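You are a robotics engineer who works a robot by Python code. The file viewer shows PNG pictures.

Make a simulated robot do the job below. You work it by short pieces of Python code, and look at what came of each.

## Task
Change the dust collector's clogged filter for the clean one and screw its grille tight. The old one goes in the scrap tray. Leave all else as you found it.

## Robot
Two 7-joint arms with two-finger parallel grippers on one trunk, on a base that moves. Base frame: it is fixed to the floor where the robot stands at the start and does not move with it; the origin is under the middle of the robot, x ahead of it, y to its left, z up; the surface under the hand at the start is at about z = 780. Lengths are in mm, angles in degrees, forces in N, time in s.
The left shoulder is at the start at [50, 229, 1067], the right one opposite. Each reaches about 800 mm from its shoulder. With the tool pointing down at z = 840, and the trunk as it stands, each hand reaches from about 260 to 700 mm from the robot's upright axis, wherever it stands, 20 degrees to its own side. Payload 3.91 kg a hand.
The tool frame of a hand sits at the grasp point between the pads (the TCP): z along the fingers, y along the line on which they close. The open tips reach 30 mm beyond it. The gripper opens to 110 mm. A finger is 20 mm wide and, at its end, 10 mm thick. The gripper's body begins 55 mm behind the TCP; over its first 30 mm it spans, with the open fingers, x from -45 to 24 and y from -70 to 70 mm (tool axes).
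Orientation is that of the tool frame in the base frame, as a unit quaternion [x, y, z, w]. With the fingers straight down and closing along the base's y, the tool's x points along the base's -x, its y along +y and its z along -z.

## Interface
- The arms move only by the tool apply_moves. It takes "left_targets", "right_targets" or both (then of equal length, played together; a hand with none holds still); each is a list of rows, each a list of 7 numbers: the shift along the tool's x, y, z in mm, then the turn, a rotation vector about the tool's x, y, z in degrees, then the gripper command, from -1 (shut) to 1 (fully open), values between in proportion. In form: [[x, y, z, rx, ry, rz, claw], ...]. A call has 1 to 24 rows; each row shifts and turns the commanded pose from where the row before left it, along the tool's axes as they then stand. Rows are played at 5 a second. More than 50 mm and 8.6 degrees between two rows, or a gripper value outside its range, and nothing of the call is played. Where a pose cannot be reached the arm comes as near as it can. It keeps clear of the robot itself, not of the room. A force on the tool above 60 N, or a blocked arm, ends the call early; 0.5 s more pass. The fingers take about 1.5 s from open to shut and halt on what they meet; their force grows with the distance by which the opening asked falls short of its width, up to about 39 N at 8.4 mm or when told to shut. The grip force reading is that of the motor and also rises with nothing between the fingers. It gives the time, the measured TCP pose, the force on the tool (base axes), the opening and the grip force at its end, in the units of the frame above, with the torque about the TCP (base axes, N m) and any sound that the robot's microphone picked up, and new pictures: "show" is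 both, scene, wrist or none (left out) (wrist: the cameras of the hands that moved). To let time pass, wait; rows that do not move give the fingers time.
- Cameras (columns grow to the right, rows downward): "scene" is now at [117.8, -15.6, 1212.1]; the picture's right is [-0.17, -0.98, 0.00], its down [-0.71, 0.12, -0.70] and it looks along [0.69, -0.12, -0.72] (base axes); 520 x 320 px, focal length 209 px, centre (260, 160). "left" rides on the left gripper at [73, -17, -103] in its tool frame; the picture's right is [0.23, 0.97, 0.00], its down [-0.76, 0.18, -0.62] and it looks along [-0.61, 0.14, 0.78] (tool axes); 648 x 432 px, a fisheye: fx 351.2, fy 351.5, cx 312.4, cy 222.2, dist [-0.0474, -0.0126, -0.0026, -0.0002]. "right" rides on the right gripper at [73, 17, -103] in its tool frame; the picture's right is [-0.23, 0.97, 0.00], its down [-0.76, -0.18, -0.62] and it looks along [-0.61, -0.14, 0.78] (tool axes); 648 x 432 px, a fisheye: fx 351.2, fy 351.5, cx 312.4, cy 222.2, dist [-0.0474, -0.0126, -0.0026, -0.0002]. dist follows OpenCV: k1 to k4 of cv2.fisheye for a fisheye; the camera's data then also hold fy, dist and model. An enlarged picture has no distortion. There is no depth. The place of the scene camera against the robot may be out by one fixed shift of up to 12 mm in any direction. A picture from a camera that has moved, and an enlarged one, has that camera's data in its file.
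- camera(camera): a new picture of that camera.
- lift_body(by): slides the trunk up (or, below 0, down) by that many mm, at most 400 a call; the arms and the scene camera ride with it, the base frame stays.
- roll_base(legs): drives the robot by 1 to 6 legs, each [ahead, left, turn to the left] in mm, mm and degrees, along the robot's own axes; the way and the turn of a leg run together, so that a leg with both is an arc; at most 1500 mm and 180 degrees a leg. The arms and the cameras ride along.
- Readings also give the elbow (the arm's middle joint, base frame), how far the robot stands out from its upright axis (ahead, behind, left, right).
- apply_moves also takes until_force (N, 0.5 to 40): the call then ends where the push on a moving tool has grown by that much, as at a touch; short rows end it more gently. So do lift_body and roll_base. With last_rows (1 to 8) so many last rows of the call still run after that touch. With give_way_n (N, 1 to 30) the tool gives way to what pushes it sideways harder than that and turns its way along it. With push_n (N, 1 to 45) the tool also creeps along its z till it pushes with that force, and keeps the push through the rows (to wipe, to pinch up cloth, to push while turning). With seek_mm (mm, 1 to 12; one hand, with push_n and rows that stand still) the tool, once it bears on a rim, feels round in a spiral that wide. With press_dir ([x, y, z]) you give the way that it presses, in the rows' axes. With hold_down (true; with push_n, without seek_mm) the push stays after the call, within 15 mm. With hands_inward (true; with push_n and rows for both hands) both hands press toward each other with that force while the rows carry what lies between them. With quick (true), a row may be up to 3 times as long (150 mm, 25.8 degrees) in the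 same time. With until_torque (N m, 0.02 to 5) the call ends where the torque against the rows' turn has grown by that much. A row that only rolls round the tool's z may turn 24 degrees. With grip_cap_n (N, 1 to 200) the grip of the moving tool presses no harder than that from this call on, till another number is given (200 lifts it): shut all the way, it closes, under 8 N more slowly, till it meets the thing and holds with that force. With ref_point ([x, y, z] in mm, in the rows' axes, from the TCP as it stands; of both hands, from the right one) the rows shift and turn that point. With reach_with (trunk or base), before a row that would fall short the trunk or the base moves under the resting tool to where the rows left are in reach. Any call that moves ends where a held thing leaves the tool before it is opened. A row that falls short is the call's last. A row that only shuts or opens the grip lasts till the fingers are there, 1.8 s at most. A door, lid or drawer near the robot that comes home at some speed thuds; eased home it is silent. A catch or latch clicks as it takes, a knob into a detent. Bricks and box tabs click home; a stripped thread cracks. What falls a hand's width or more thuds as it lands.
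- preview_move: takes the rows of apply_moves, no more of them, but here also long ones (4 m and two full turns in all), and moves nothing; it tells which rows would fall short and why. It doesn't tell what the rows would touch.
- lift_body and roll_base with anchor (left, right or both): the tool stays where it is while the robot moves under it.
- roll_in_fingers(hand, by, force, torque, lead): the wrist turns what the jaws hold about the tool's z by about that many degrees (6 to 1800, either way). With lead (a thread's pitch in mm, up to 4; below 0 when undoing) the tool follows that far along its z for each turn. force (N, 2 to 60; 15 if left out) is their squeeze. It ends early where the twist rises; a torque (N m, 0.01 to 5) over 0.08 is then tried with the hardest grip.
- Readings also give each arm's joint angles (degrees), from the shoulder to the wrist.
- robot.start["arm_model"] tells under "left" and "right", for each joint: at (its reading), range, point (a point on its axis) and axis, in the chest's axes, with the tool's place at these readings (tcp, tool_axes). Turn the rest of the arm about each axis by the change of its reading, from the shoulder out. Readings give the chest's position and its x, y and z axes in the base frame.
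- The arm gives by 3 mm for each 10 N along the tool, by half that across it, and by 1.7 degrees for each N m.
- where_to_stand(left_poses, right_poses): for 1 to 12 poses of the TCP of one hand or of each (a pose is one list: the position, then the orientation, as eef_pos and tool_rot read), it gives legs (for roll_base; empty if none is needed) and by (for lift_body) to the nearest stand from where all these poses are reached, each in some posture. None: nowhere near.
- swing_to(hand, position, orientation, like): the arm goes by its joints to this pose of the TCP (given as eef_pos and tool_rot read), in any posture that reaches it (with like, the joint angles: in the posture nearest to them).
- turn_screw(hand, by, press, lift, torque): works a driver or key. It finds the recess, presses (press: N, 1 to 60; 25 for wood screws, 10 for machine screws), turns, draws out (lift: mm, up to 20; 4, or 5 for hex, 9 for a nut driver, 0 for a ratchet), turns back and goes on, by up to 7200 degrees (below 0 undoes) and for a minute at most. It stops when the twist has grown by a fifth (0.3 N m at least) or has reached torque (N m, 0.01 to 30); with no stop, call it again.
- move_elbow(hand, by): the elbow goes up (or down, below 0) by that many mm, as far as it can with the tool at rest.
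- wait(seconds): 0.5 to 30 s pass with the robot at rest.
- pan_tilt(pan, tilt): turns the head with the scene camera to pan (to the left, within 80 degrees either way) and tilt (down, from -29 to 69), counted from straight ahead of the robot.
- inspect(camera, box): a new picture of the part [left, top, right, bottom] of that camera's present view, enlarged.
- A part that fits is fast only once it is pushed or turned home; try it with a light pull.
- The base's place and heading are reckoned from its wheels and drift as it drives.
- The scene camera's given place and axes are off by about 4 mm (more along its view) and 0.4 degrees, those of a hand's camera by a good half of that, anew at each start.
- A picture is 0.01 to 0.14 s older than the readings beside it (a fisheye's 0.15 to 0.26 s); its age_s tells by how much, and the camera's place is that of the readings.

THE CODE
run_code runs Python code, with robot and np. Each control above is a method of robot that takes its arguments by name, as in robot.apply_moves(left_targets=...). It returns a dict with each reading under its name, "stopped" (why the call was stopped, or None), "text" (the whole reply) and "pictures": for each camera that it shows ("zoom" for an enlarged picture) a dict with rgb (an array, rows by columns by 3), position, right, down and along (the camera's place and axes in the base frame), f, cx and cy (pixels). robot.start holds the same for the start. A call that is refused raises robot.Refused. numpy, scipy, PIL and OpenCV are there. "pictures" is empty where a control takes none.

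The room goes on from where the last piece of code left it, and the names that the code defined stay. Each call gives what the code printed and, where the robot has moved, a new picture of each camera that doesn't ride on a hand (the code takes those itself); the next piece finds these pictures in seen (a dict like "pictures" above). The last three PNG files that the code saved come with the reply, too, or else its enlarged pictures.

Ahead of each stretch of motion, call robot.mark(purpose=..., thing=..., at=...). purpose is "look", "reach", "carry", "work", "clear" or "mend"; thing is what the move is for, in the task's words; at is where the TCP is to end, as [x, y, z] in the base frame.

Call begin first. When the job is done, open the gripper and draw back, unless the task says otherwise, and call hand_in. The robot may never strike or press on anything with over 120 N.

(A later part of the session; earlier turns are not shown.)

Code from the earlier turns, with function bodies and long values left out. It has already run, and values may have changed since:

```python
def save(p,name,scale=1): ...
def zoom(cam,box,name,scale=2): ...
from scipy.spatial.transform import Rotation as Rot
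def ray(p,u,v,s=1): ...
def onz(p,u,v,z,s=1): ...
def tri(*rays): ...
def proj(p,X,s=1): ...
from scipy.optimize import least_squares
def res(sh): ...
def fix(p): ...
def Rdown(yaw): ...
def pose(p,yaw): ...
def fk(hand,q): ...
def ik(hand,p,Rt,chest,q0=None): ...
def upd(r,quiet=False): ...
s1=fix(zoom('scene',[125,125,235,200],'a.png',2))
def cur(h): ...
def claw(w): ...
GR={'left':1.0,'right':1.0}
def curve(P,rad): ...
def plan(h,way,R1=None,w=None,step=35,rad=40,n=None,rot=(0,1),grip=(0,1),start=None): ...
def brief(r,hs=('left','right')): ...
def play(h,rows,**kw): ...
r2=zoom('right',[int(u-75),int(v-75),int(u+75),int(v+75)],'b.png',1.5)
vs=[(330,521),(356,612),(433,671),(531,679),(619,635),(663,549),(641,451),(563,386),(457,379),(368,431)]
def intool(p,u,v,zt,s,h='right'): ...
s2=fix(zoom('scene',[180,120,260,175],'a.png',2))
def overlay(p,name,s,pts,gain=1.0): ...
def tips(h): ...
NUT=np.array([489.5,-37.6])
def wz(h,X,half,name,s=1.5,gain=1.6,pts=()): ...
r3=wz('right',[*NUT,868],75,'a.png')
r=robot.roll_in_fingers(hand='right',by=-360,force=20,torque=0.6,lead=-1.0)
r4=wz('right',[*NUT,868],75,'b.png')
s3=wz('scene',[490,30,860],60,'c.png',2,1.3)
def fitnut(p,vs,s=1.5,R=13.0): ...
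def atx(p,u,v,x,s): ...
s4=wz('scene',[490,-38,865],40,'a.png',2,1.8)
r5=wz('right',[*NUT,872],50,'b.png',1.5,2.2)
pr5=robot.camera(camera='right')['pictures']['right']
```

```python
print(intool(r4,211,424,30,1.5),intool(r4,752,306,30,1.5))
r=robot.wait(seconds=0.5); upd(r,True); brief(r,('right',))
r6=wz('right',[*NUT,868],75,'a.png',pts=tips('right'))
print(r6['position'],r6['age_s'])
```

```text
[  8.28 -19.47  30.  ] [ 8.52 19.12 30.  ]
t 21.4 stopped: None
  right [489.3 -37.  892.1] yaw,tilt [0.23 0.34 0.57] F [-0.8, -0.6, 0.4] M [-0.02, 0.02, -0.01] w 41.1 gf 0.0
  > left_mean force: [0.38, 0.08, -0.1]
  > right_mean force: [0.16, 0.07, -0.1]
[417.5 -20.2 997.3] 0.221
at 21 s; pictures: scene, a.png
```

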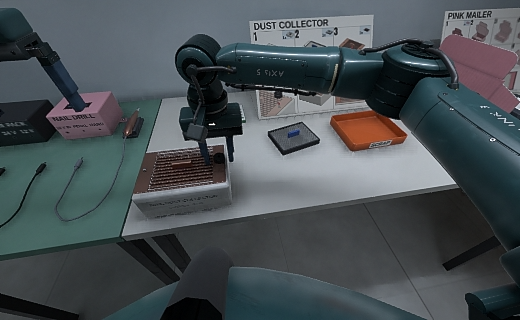

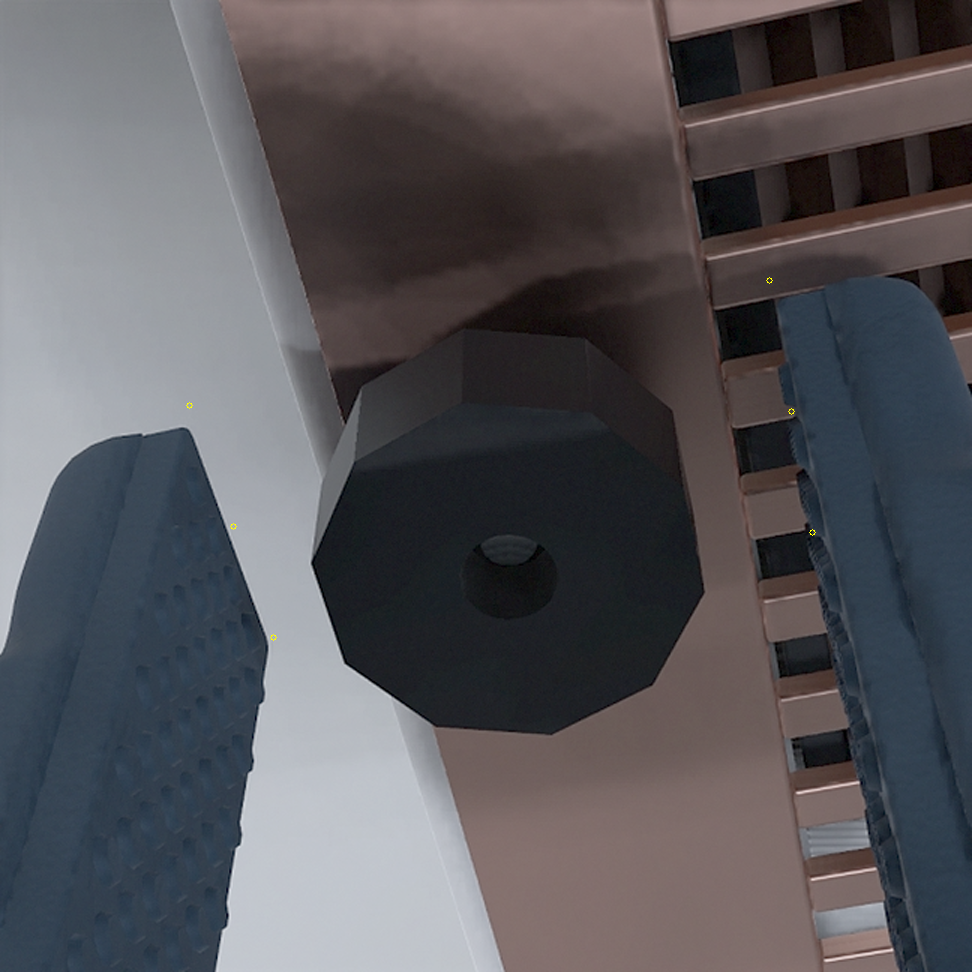

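```python
CAMREL={'left':[],'right':[]}
def logcam(h,p):
    p0,R0=cur(h); M=np.array([p['right'],p['down'],p['along']]).T
    CAMREL[h].append((R0.inv().apply(p['position']-p0),R0.inv()*Rot.from_matrix(M)))
    print(h,'cam in tool',CAMREL[h][-1][0],CAMREL[h][-1][1].as_rotvec(degrees=True))
logcam('right',r6); print(r2['position'])
robot.mark(purpose='work',thing="grille's thumb nut",at=[*NUT,897])
r=robot.roll_in_fingers(hand='right',by=-1800,force=15,torque=0.3,lead=-1.0); upd(r,True); brief(r,('right',))
r7=wz('right',[*NUT,873],75,'a.png',pts=tips('right')); logcam('right',r7)
s5=wz('scene',[490,-38,868],40,'b.png',2,1.8,pts=tips('right'))
```

```text
right cam in tool [  72.36   18.14 -104.59] [-27.39 -34.63  98.59]
[ 418.   -20.2 1018.7]
t 65.5 stopped: it has come off its thread and is still held
  right [489.8 -37.3 899.7] yaw,tilt [41.22  0.76  0.08] F [1.0, -0.4, -0.2] M [0.01, -0.05, -0.02] w 26.1 gf 13.0
  > fingers rolled: -1120.0
  > strokes: 7
  > stopped: it has come off its thread and is still held
right cam in tool [  72.04   17.43 -102.58] [-27.51 -34.41  98.79]
at 66 s; pictures: scene, a.png, b.png
```

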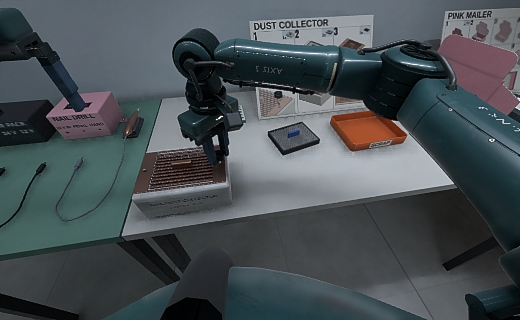

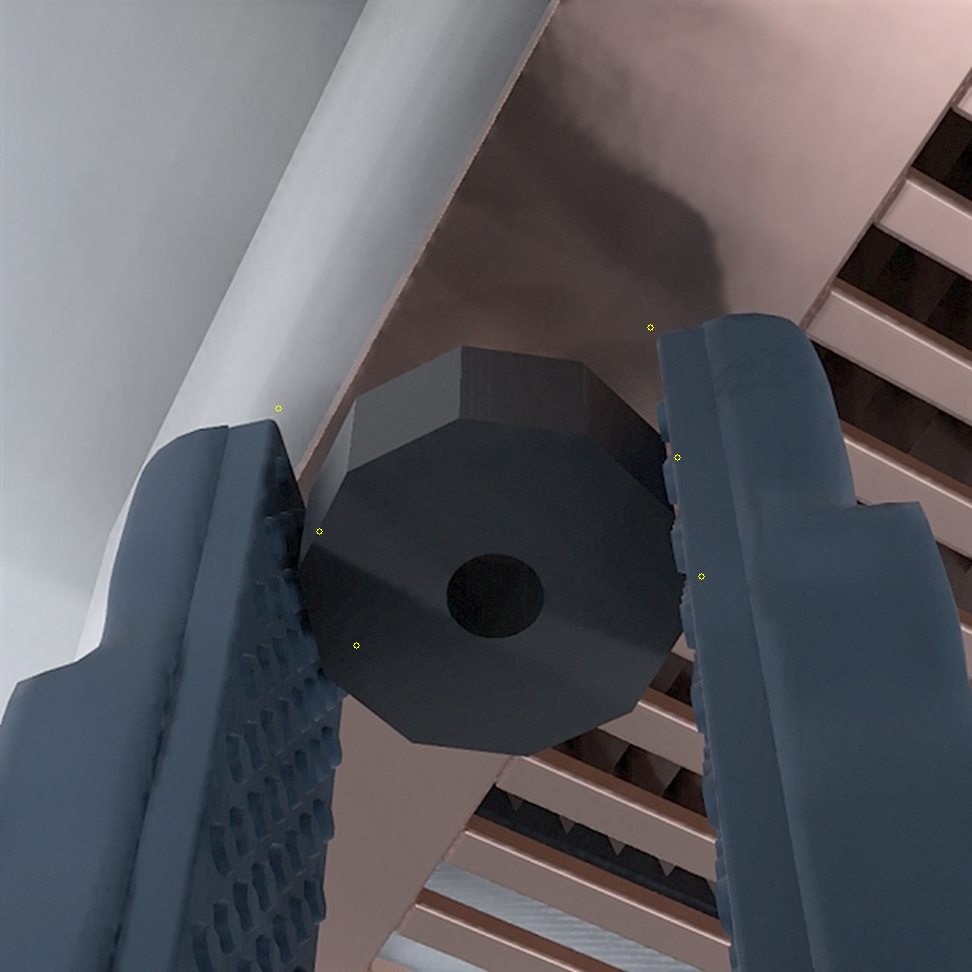

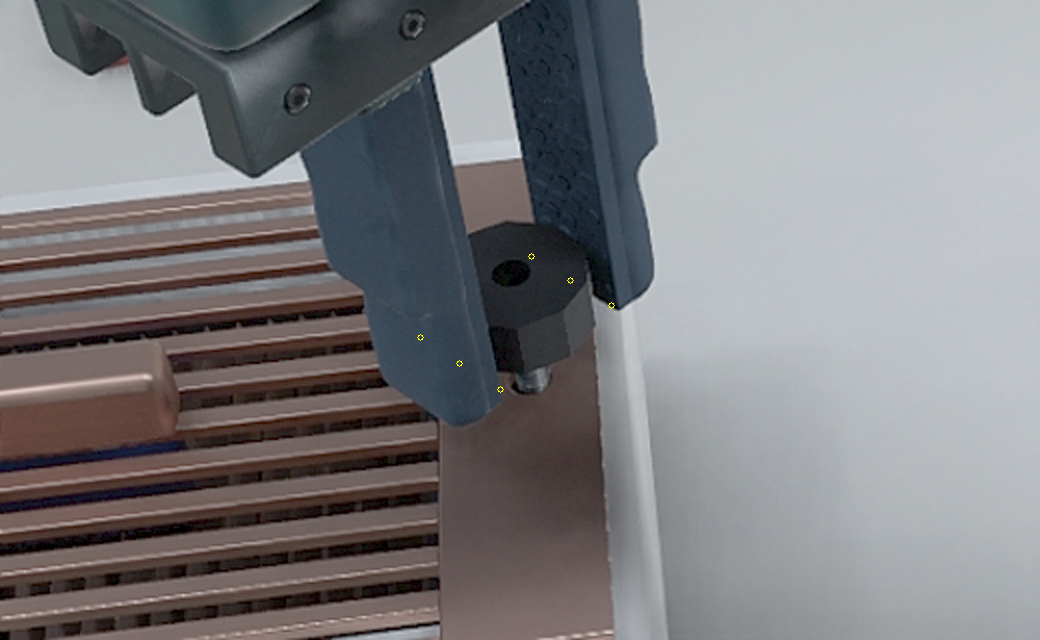

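```python
c,a=fitnut(r7,[(297,574),(322,675),(413,743),(529,756),(632,710),(686,615),(671,508),(588,434),(461,419),(348,471)])
p0,R0=cur('right'); print(c,R0.inv().apply(c-p0))
GR['right']=-1.0
PARK=np.array([455.,-160.])
robot.mark(purpose='carry',thing="grille's thumb nut",at=[*PARK,814])
rows=plan('right',[[p0[0],p0[1],935],[*PARK,915],[*PARK,824]],Rdown(0),step=26,rad=22,rot=(0.15,0.85))
print(len(rows),plan.P[:4])
r=play('right',rows,grip_cap_n=15)
r=play('right',plan('right',[[*PARK,808]],Rdown(0),step=2.6),until_force=3)
s6=wz('scene',[*PARK,800],40,'b.png',2,1.5,pts=tips('right'))
r8=wz('right',[*PARK,797],75,'a.png',pts=tips('right')); logcam('right',r8)
```

```text
[489.26 -37.49 883.77] [ 0.38  0.06 15.94]
12 [[489.8  -37.3  911.23]
 [488.82 -40.75 926.62]
 [483.9  -58.12 931.6 ]
 [477.84 -79.48 928.12]]
t 68.3 stopped: None
  right [ 454.7 -160.3  825.4] yaw,tilt [ 0.    0.11 -0.  ] F [0.7, -0.5, -0.4] M [0.0, -0.01, 0.01] w 26.1 gf 12.9
  > right joints allow a turn about the tool's z of: [290.0, -60.0]
t 70.4 stopped: stopped in row 8 (right hand): the force on the tool changed by as much as was asked; the commanded pose now lies on the row's line, as far along as the tool got
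  right [ 454.2 -159.5  812.5] yaw,tilt [ 0.11  0.11 -0.  ] F [0.6, 0.0, 0.5] M [0.0, 0.0, -0.01] w 26.1 gf 13.6
  > right joints allow a turn about the tool's z of: [290.0, -60.0]
  > stopped in row 8 (right hand): the force on the tool changed by as much as was asked; the commanded pose now lies on the row's line, as far along as the tool got
right cam in tool [  72.97   17.55 -102.65] [-27.33 -34.54  98.78]
at 70 s; pictures: scene, b.png, a.png
```

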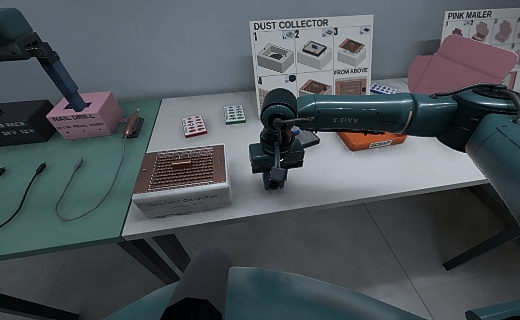

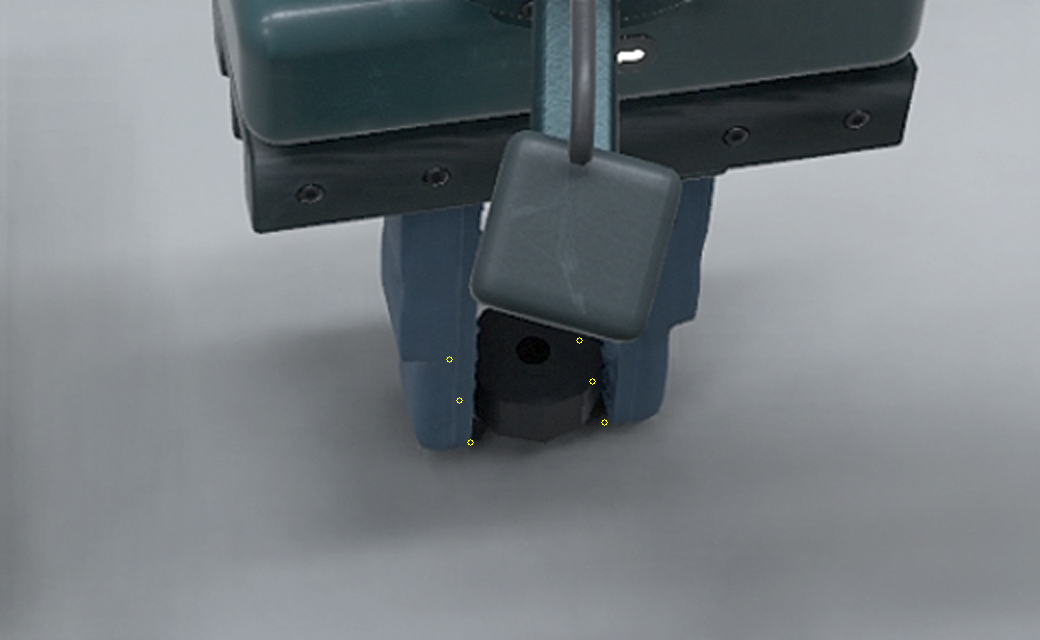

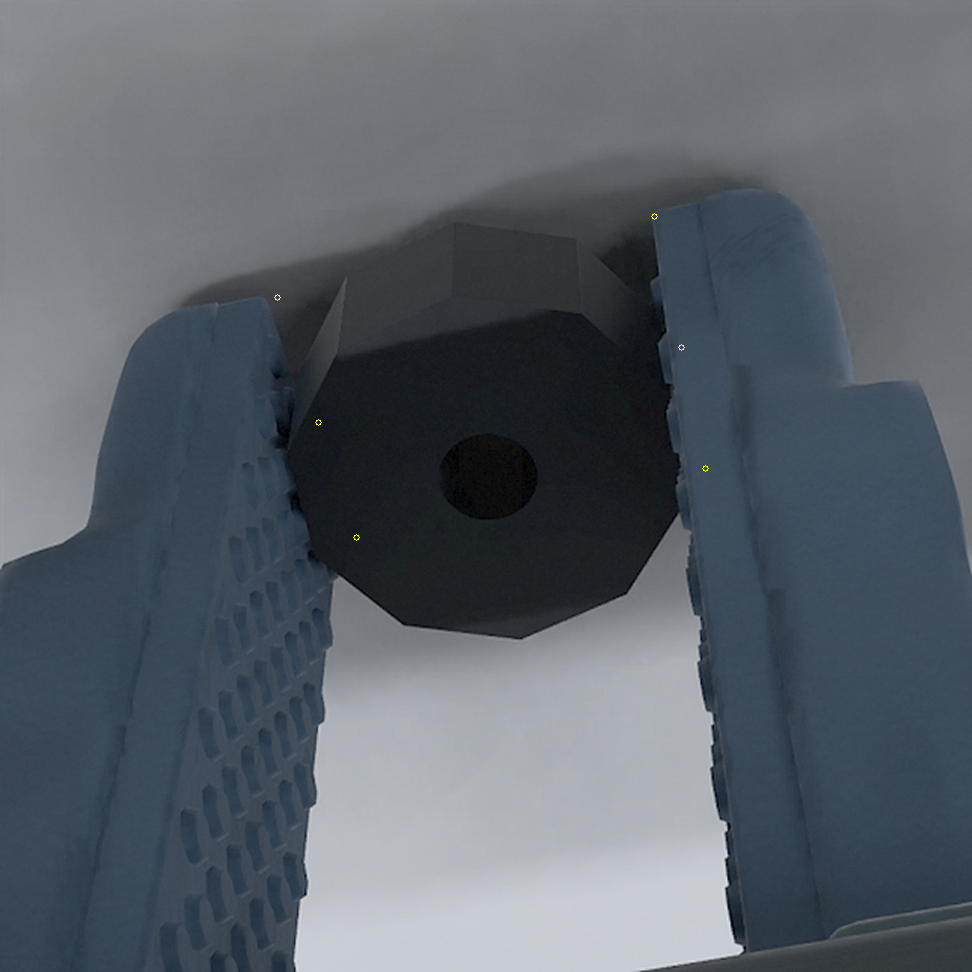

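```python
PARKPOSE=cur('right')
zc3=zoom('scene',[250,25,375,80],'a.png',2)
s7=wz('scene',[490,44,856],56,'b.png',2,1.3)
l3=zoom('left',[60,0,240,130],'c.png',1.5); logcam('left',l3)
```

```text
left cam in tool [  75.27  -16.66 -103.47] [-32.68 -25.62  73.69]
at 70 s; pictures: a.png, b.png, c.png
```

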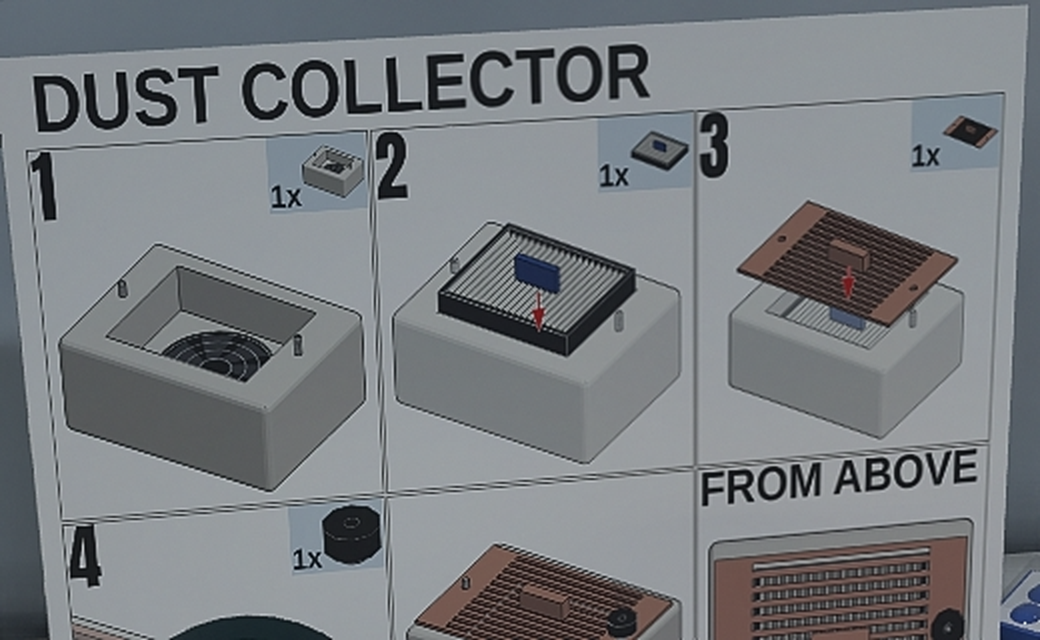

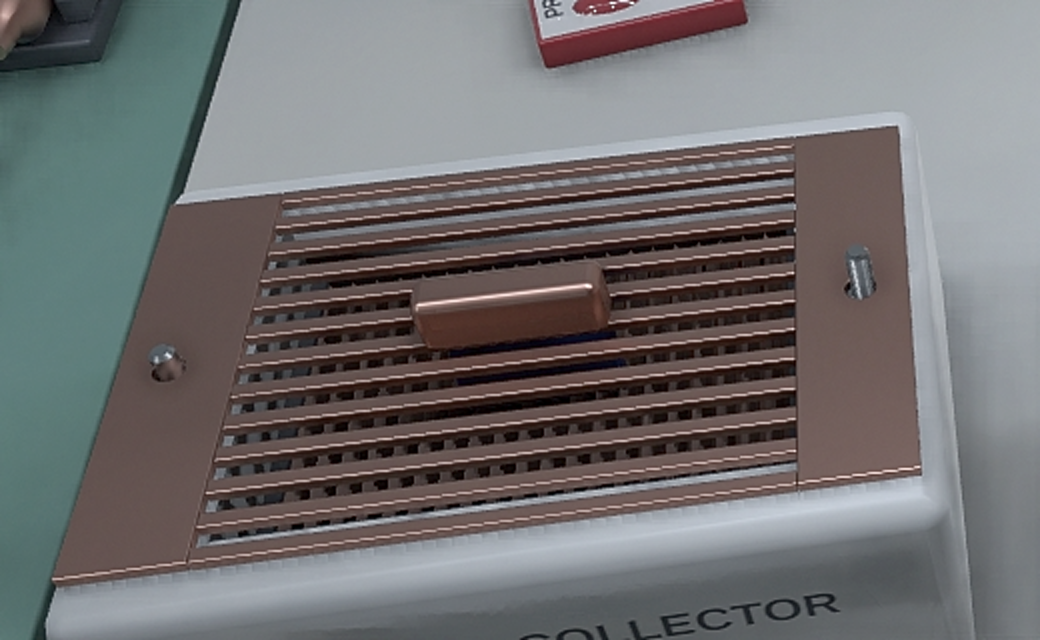

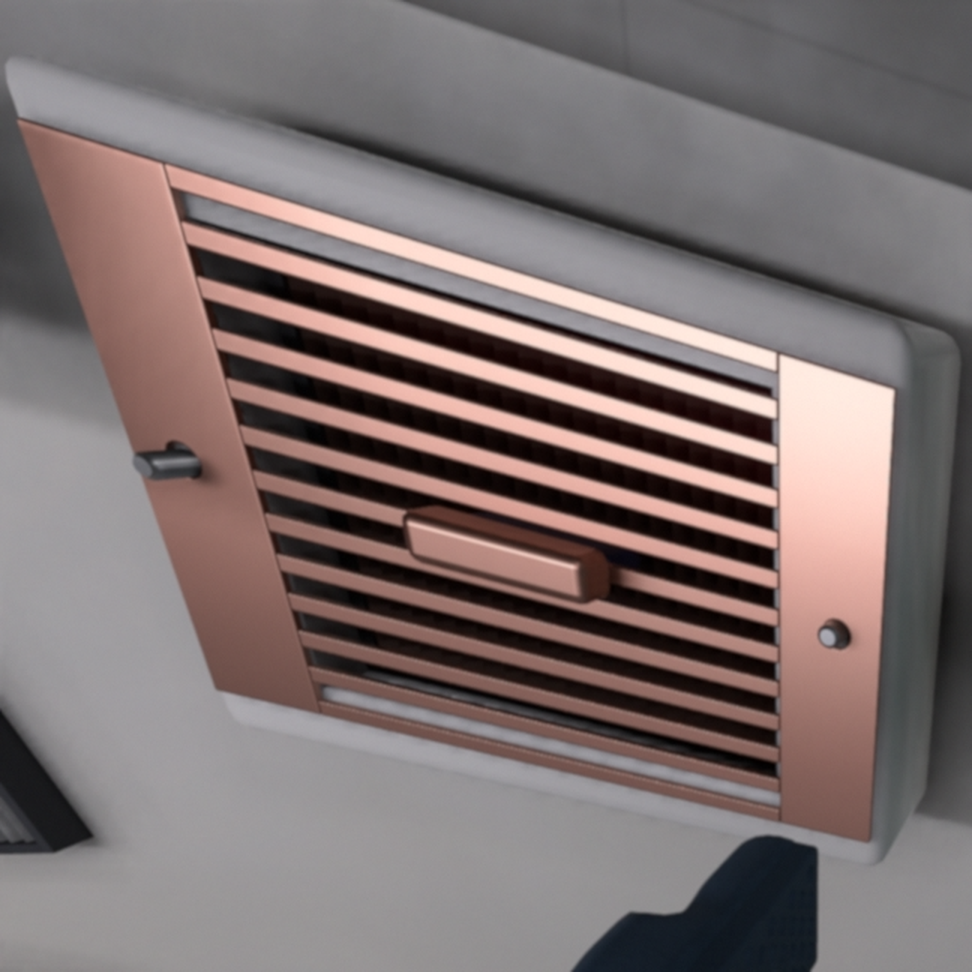

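```python
print('stud',tri(ray(s7,857,250,2),ray(l3,142,465,1.5)))
p0,R0=cur('right')
robot.mark(purpose='clear',thing="grille's thumb nut",at=[p0[0],p0[1],880])
GR['right']=claw(40)
rows=[[0,0,0,0,0,0,claw(40)]]+plan('right',[[p0[0],p0[1],880]],Rdown(-15),step=22,rot=(0.4,1))
r=play('right',rows)
robot.mark(purpose='reach',thing="grille",at=[490.3,44.5,887.5])
rows=plan('left',[[490.3,44.5,965],[490.3,44.5,916]],Rdown(89.3),w=34,rad=40,rot=(0,0.92))
print(len(rows),robot.preview_move(left_targets=rows)['text'])
r=play('left',rows,show='wrist'); pl=r['pictures']['left']; save(pl,'a.png',1.5); logcam('left',pl)
l4=wz('left',[490.3,44.5,868],95,'b.png',gain=1.2,pts=tips('left'))
s8=wz('scene',[490,44,870],56,'c.png',2,1.3,pts=tips('left'))
```

```text
stud (array([489.42, -38.03, 867.27]), array([0.81, 0.81]))
t 72.1 stopped: None
  right [ 454.  -159.2  879.7] yaw,tilt [-15.06  -0.05   0.34] F [-0.3, -0.6, 0.2] M [-0.02, -0.02, -0.04] w 40.2 gf 0.2
  > right joints allow a turn about the tool's z of: [260.0, -80.0]
12 every row is in reach
t 74.9 stopped: None
  left [489.9  44.5 914.6] yaw,tilt [89.35  0.24  0.08] F [0.2, 0.5, -0.2] M [0.04, 0.01, 0.03] w 34.3 gf 0.1
  > left joints allow a turn about the tool's z of: [140.0, -200.0]
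left cam in tool [  70.66  -17.06 -103.77] [-32.57 -25.84  73.78]
at 75 s; pictures: scene, a.png, b.png, c.png
```

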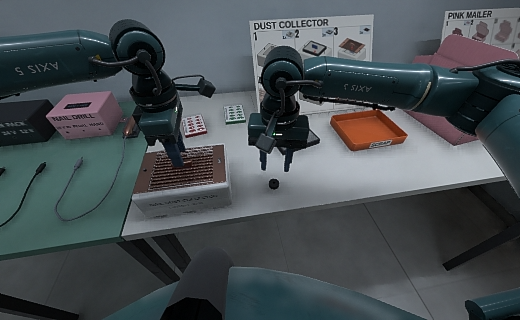

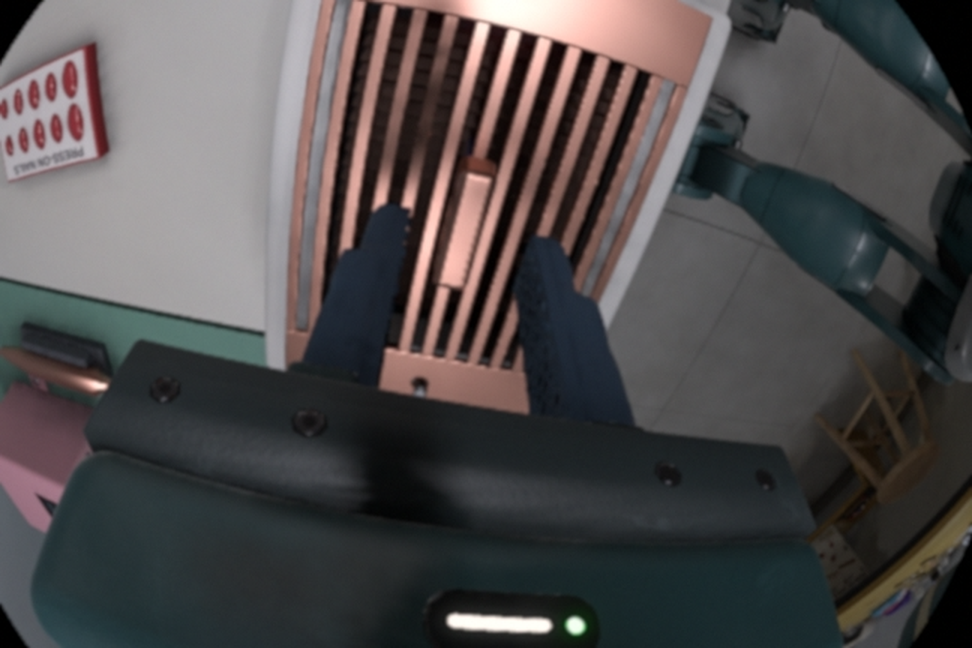

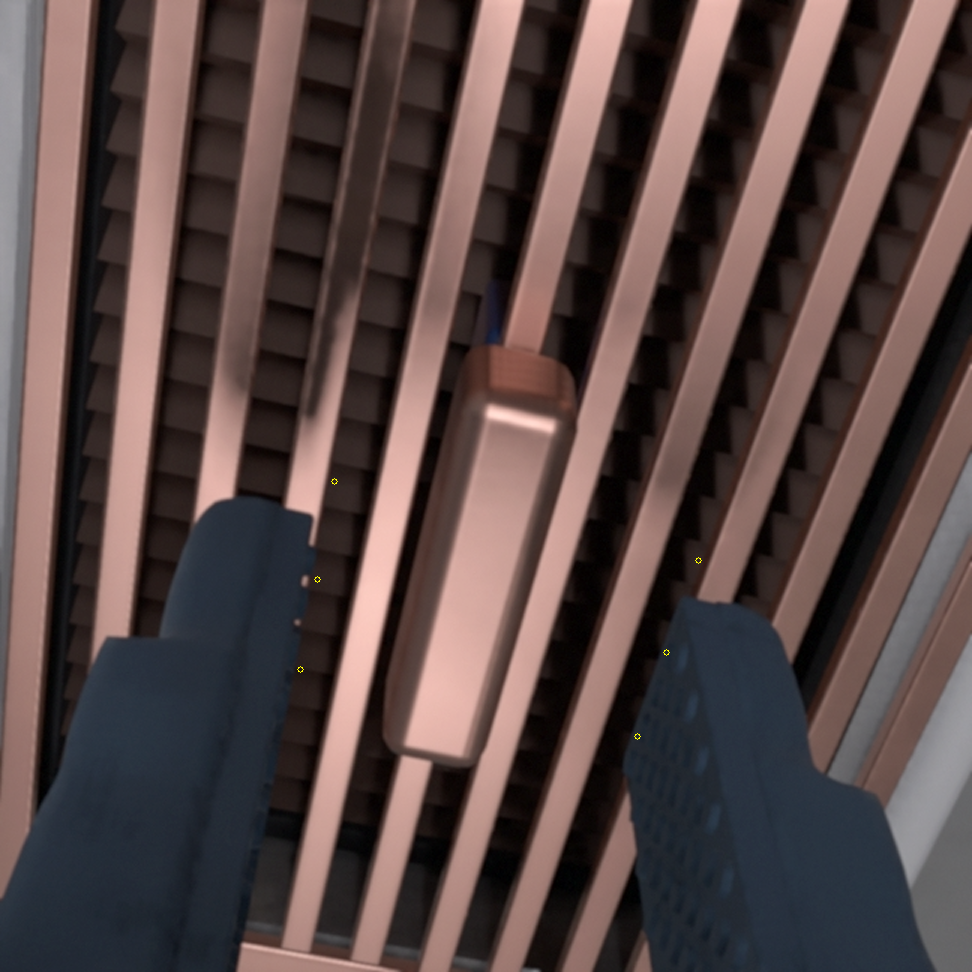

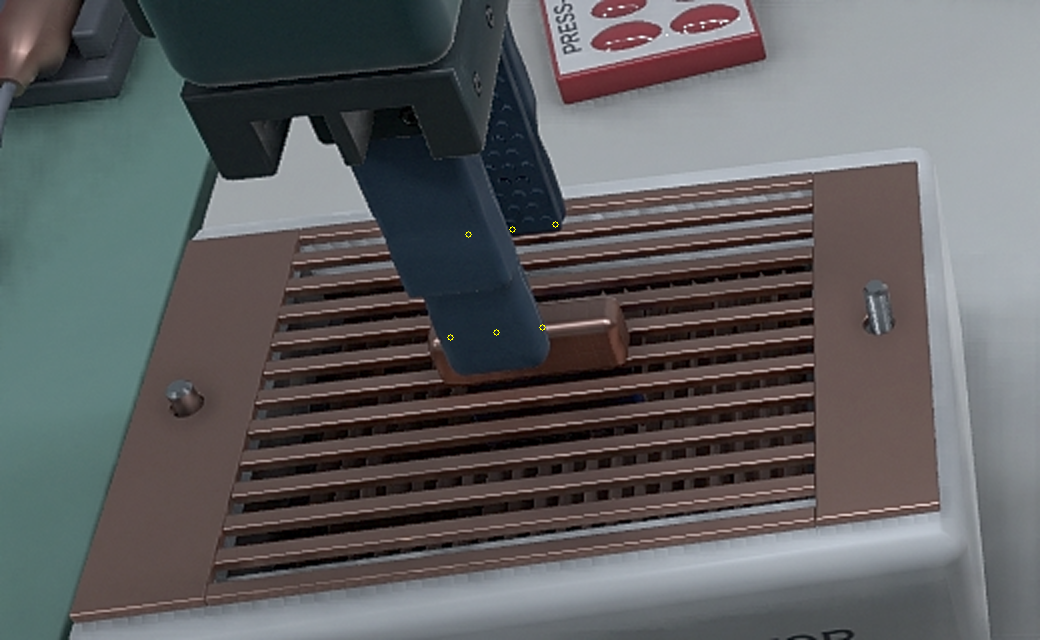

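```python
CAMPOS={'left':np.array([72.9,-17.2,-103.]),'right':np.array([72.6,17.4,-103.])}
def camrot(h): return Rot.concatenate([c[1] for c in CAMREL[h]]).mean()
def nom(h,p,tool=False,pose=None):
    p0,R0=(np.zeros(3),Rot.identity()) if tool else (cur(h) if pose is None else pose)
    q=dict(p); q['position']=p0+R0.apply(CAMPOS[h]); M=(R0*camrot(h)).as_matrix()
    q['right'],q['down'],q['along']=M[:,0],M[:,1],M[:,2]; return q
t=nom('left',l4,True)
print('tips',[onz(t,*uv,30,1.5) for uv in [(313,516),(684,598),(625,765)]])
print('handle top',[onz(t,*uv,45,1.5) for uv in [(486,408),(556,423),(467,757),(403,747)]])
print('bar',[onz(t,*uv,61,1.5) for uv in [(608,0),(527,340),(412,765),(366,958)]])
n=nom('left',l4)
print('handle top',np.mean([onz(n,*uv,870,1.5) for uv in [(486,408),(556,423),(467,757),(403,747)]],0))
print('bar',[onz(n,*uv,854,1.5) for uv in [(608,0),(366,958)]])
```

```text
tips [array([  8.93, -18.35,  30.  ]), array([ 8.68, 17.05, 30.  ]), array([-10.76,  16.95,  30.  ])]
handle top [array([16.62, -3.97, 45.  ]), array([16.71,  3.01, 45.  ]), array([-23.2 ,   3.12,  45.  ]), array([-23.53,  -4.17,  45.  ])]
bar [array([50.55, -0.36, 61.  ]), array([18.59, -0.03, 61.  ]), array([-36.33,  -1.14,  61.  ]), array([-69.18,  -0.97,  61.  ])]
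handle top [490.29  47.71 870.  ]
bar [array([489.48,  -6.03, 854.  ]), array([491.43, 113.49, 854.  ])]
at 75 s; pictures: none, as the robot has not moved
```

```python
CAMPOS['left']+=np.array([1.0,0.65,0])
robot.mark(purpose='reach',thing="grille",at=[490.1,46.2,887.5])
rows=plan('left',[[490.1,46.2,887.5]],Rdown(89.15),w=24,step=10)
r=play('left',rows+[[0,0,0,0,0,0,-1]],grip_cap_n=30)
GRIP_G=cur('left')
pl=robot.camera(camera='left')['pictures']['left']; save(pl,'a.png',1.5); logcam('left',pl); plG=pl
l5=wz('left',[490.3,44.5,868],95,'b.png',gain=1.2)
s9=wz('scene',[490,44,860],56,'c.png',2,1.3,pts=tips('left'))
```

```text
t 77.0 stopped: None
  left [489.5  46.6 887.7] yaw,tilt [89.35 -0.16 -0.  ] F [-0.1, 0.3, 2.8] M [0.02, 0.02, 0.02] w 11.3 gf 24.6
  > left joints allow a turn about the tool's z of: [140.0, -210.0]
left cam in tool [  72.8   -18.62 -105.15] [-32.61 -25.84  73.72]
at 77 s; pictures: scene, a.png, b.png, c.png
```

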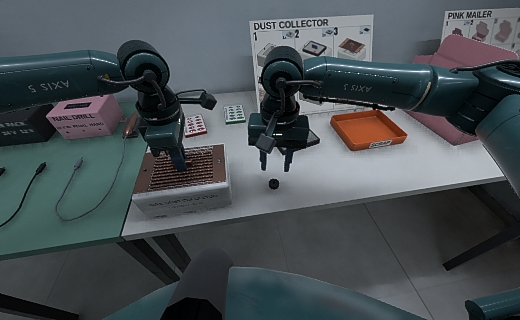

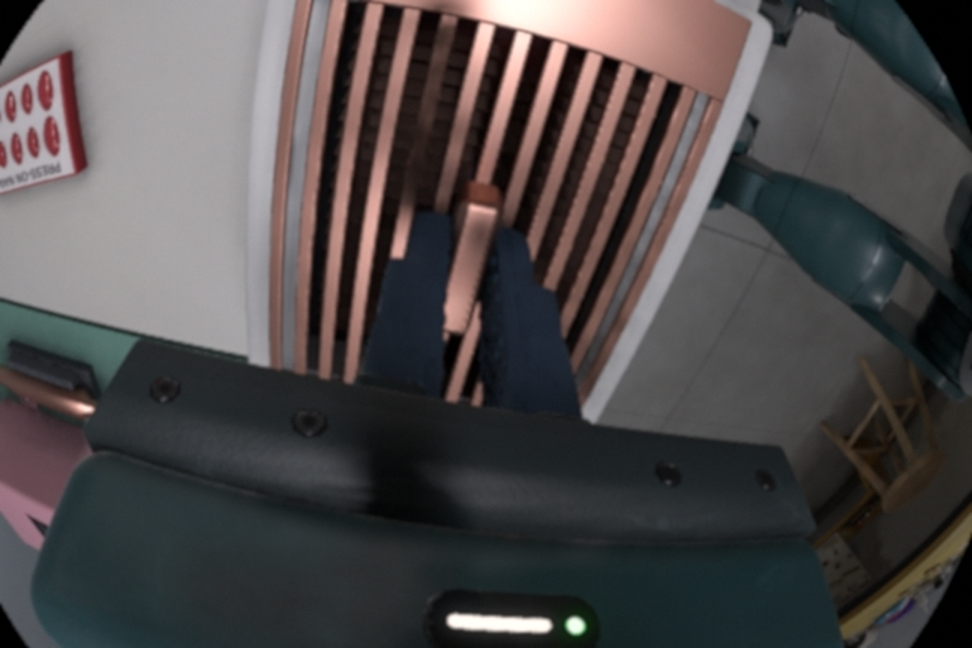

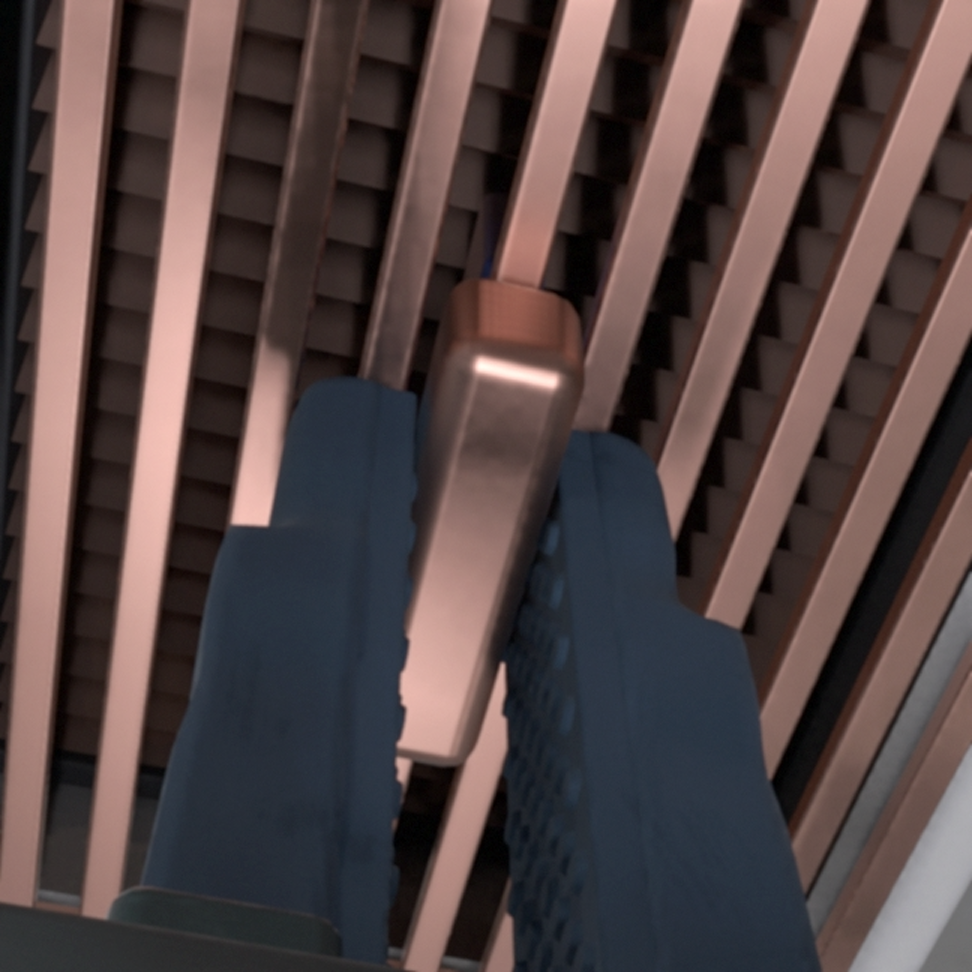

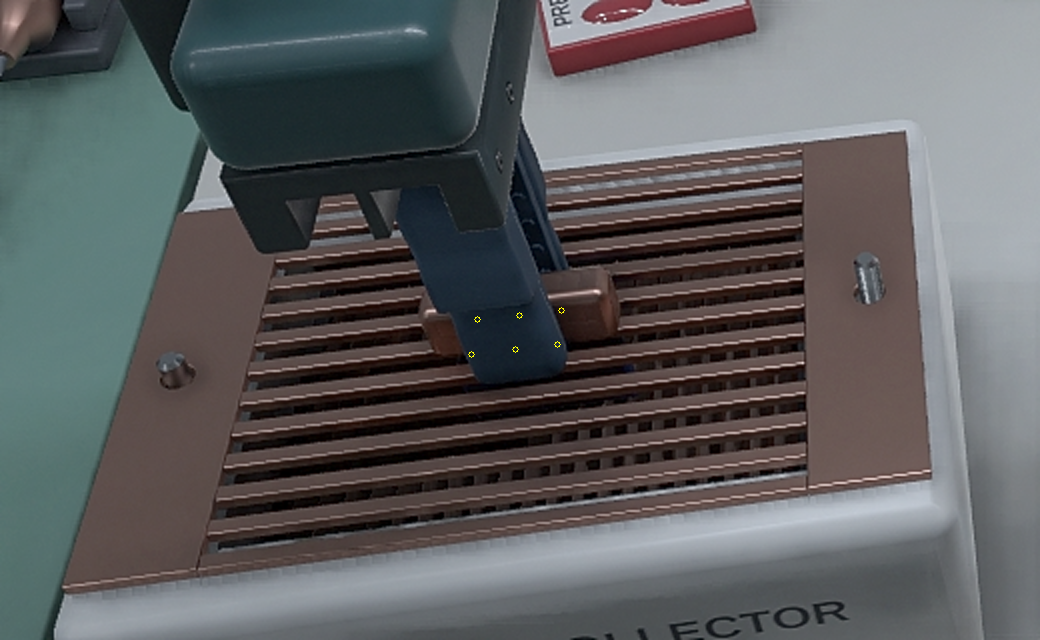

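```python
robot.mark(purpose='carry',thing="grille",at=[490,295,945])
r=play('left',[[0,0,-d,0,0,0,-1] for d in (2,4,5,6,7)],until_force=12)
if r['stopped'] is None:
    p0,R0=cur('left')
    r=play('left',plan('left',[[p0[0],p0[1],935],[490,295,945]],step=40,rad=20))
l6=wz('left',cur('left')[0]+[0,0,-20],95,'b.png',gain=1.2); logcam('left',l6)
s10=wz('scene',[490,44,850],56,'c.png',2,1.5)
```

```text
t 78.6 stopped: None
  left [490.2  46.3 911.6] yaw,tilt [89.35 -0.16 -0.16] F [-0.5, -0.9, -1.5] M [-0.01, -0.01, 0.01] w 11.3 gf 24.9
  > left joints allow a turn about the tool's z of: [140.0, -200.0]
t 80.7 stopped: None
  left [489.9 295.8 946.4] yaw,tilt [89.35 -0.16 -0.16] F [0.2, -0.5, -1.2] M [0.0, -0.03, 0.03] w 11.3 gf 24.2
  > left joints allow a turn about the tool's z of: [110.0, -230.0]
left cam in tool [  73.48  -19.22 -102.94] [-32.56 -25.98  73.71]
at 81 s; pictures: scene, b.png, c.png
```

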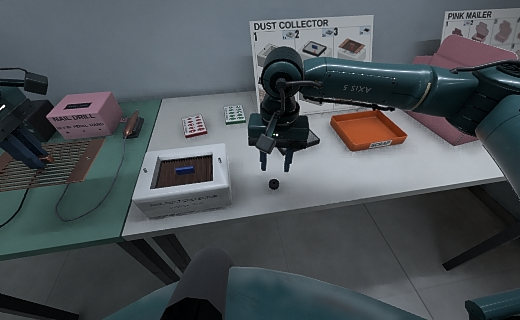

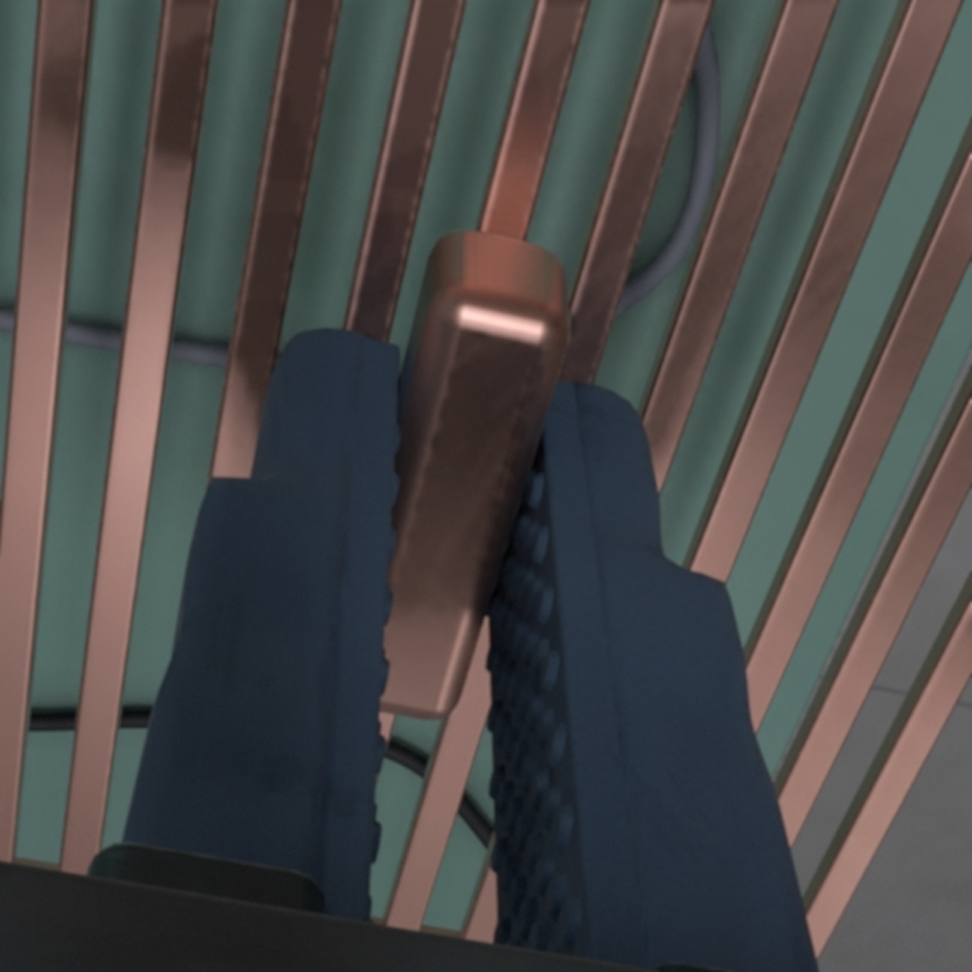

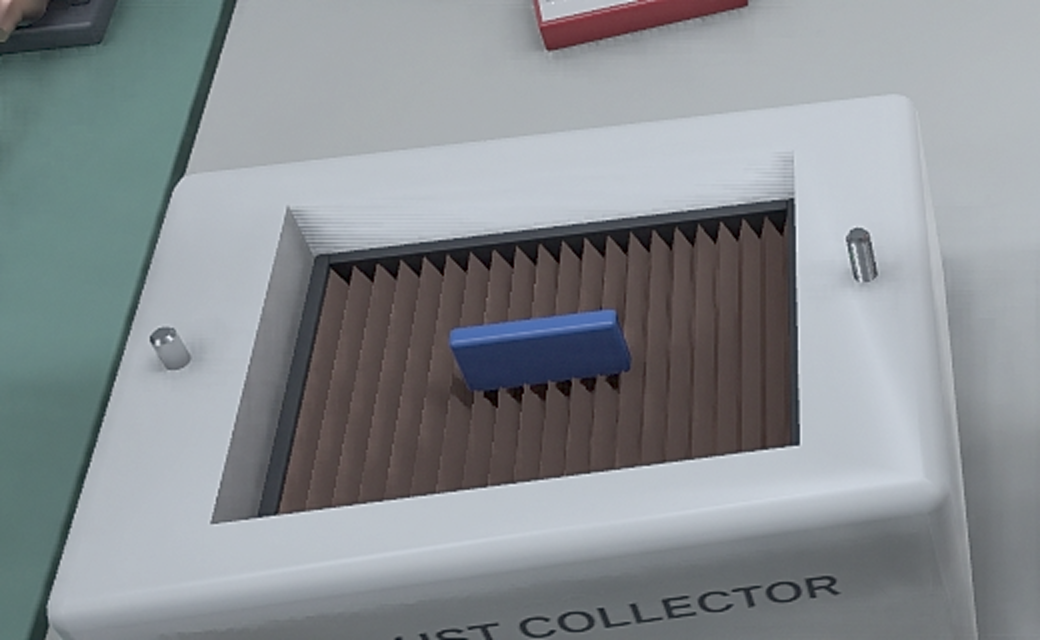

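```python
W=np.array([onz(s10,*uv,851.5,2) for uv in [(288,207),(794,151),(799,444),(211,523)]]); print(W,W.mean(0))
print('filter far edge',atx(s10,316,255,W[0,0]-1,2),atx(s10,793,199,W[1,0]-1,2))
print('tab',atx(s10,450,333,490.3,2),atx(s10,616,314,490.3,2),atx(s10,470,391,487.3,2))
robot.mark(purpose='reach',thing="clogged filter",at=[490.2,44.5,868])
rows=plan('right',[[462,-120,925],[490.2,44.5,930],[490.2,44.5,898]],Rdown(-90.6),w=28,rad=35,rot=(0,0.9))
print(len(rows),plan.P,robot.preview_move(right_targets=rows)['text'])
r=play('right',rows,show='wrist'); pr=r['pictures']['right']; save(pr,'a.png',1.5); logcam('right',pr)
r9=wz('right',[490.3,44.5,848],110,'b.png',gain=1.5); P9=cur('right'); pr9=pr
s11=wz('scene',[490,44,860],56,'c.png',2,1.3,pts=tips('right'))
```

```text
[[541.69 107.81 851.5 ]
 [540.37 -21.46 851.5 ]
 [439.81 -20.78 851.5 ]
 [440.03 108.56 851.5 ]] [490.48  43.53 851.5 ]
filter far edge [540.69 106.32 834.38] [539.37 -18.53 835.1 ]
tab [490.3   62.43 850.45] [490.3   23.05 849.77] [487.3   62.48 832.05]
11 [[ 455.89 -150.71  889.12]
 [ 458.3  -138.53  903.02]
 [ 461.69 -120.66  916.78]
 [ 466.    -96.58  924.98]
 [ 470.69  -69.29  926.54]
 [ 475.48  -41.35  927.39]
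 [ 480.17  -14.    928.22]
 [ 484.55   11.54  928.96]
 [ 488.34   33.63  925.34]
 [ 490.15   44.24  911.15]
 [ 490.2    44.5   898.  ]] every row is in reach
t 83.5 stopped: None
  right [490.6  44.2 897.3] yaw,tilt [-90.97   0.01  -0.65] F [-0.2, 0.0, -0.7] M [0.0, 0.0, -0.03] w 27.6 gf 0.1
  > right joints allow a turn about the tool's z of: [190.0, -150.0]
right cam in tool [  73.57   18.74 -102.74] [-27.3  -34.46  98.68]
at 84 s; pictures: scene, a.png, b.png, c.png
```

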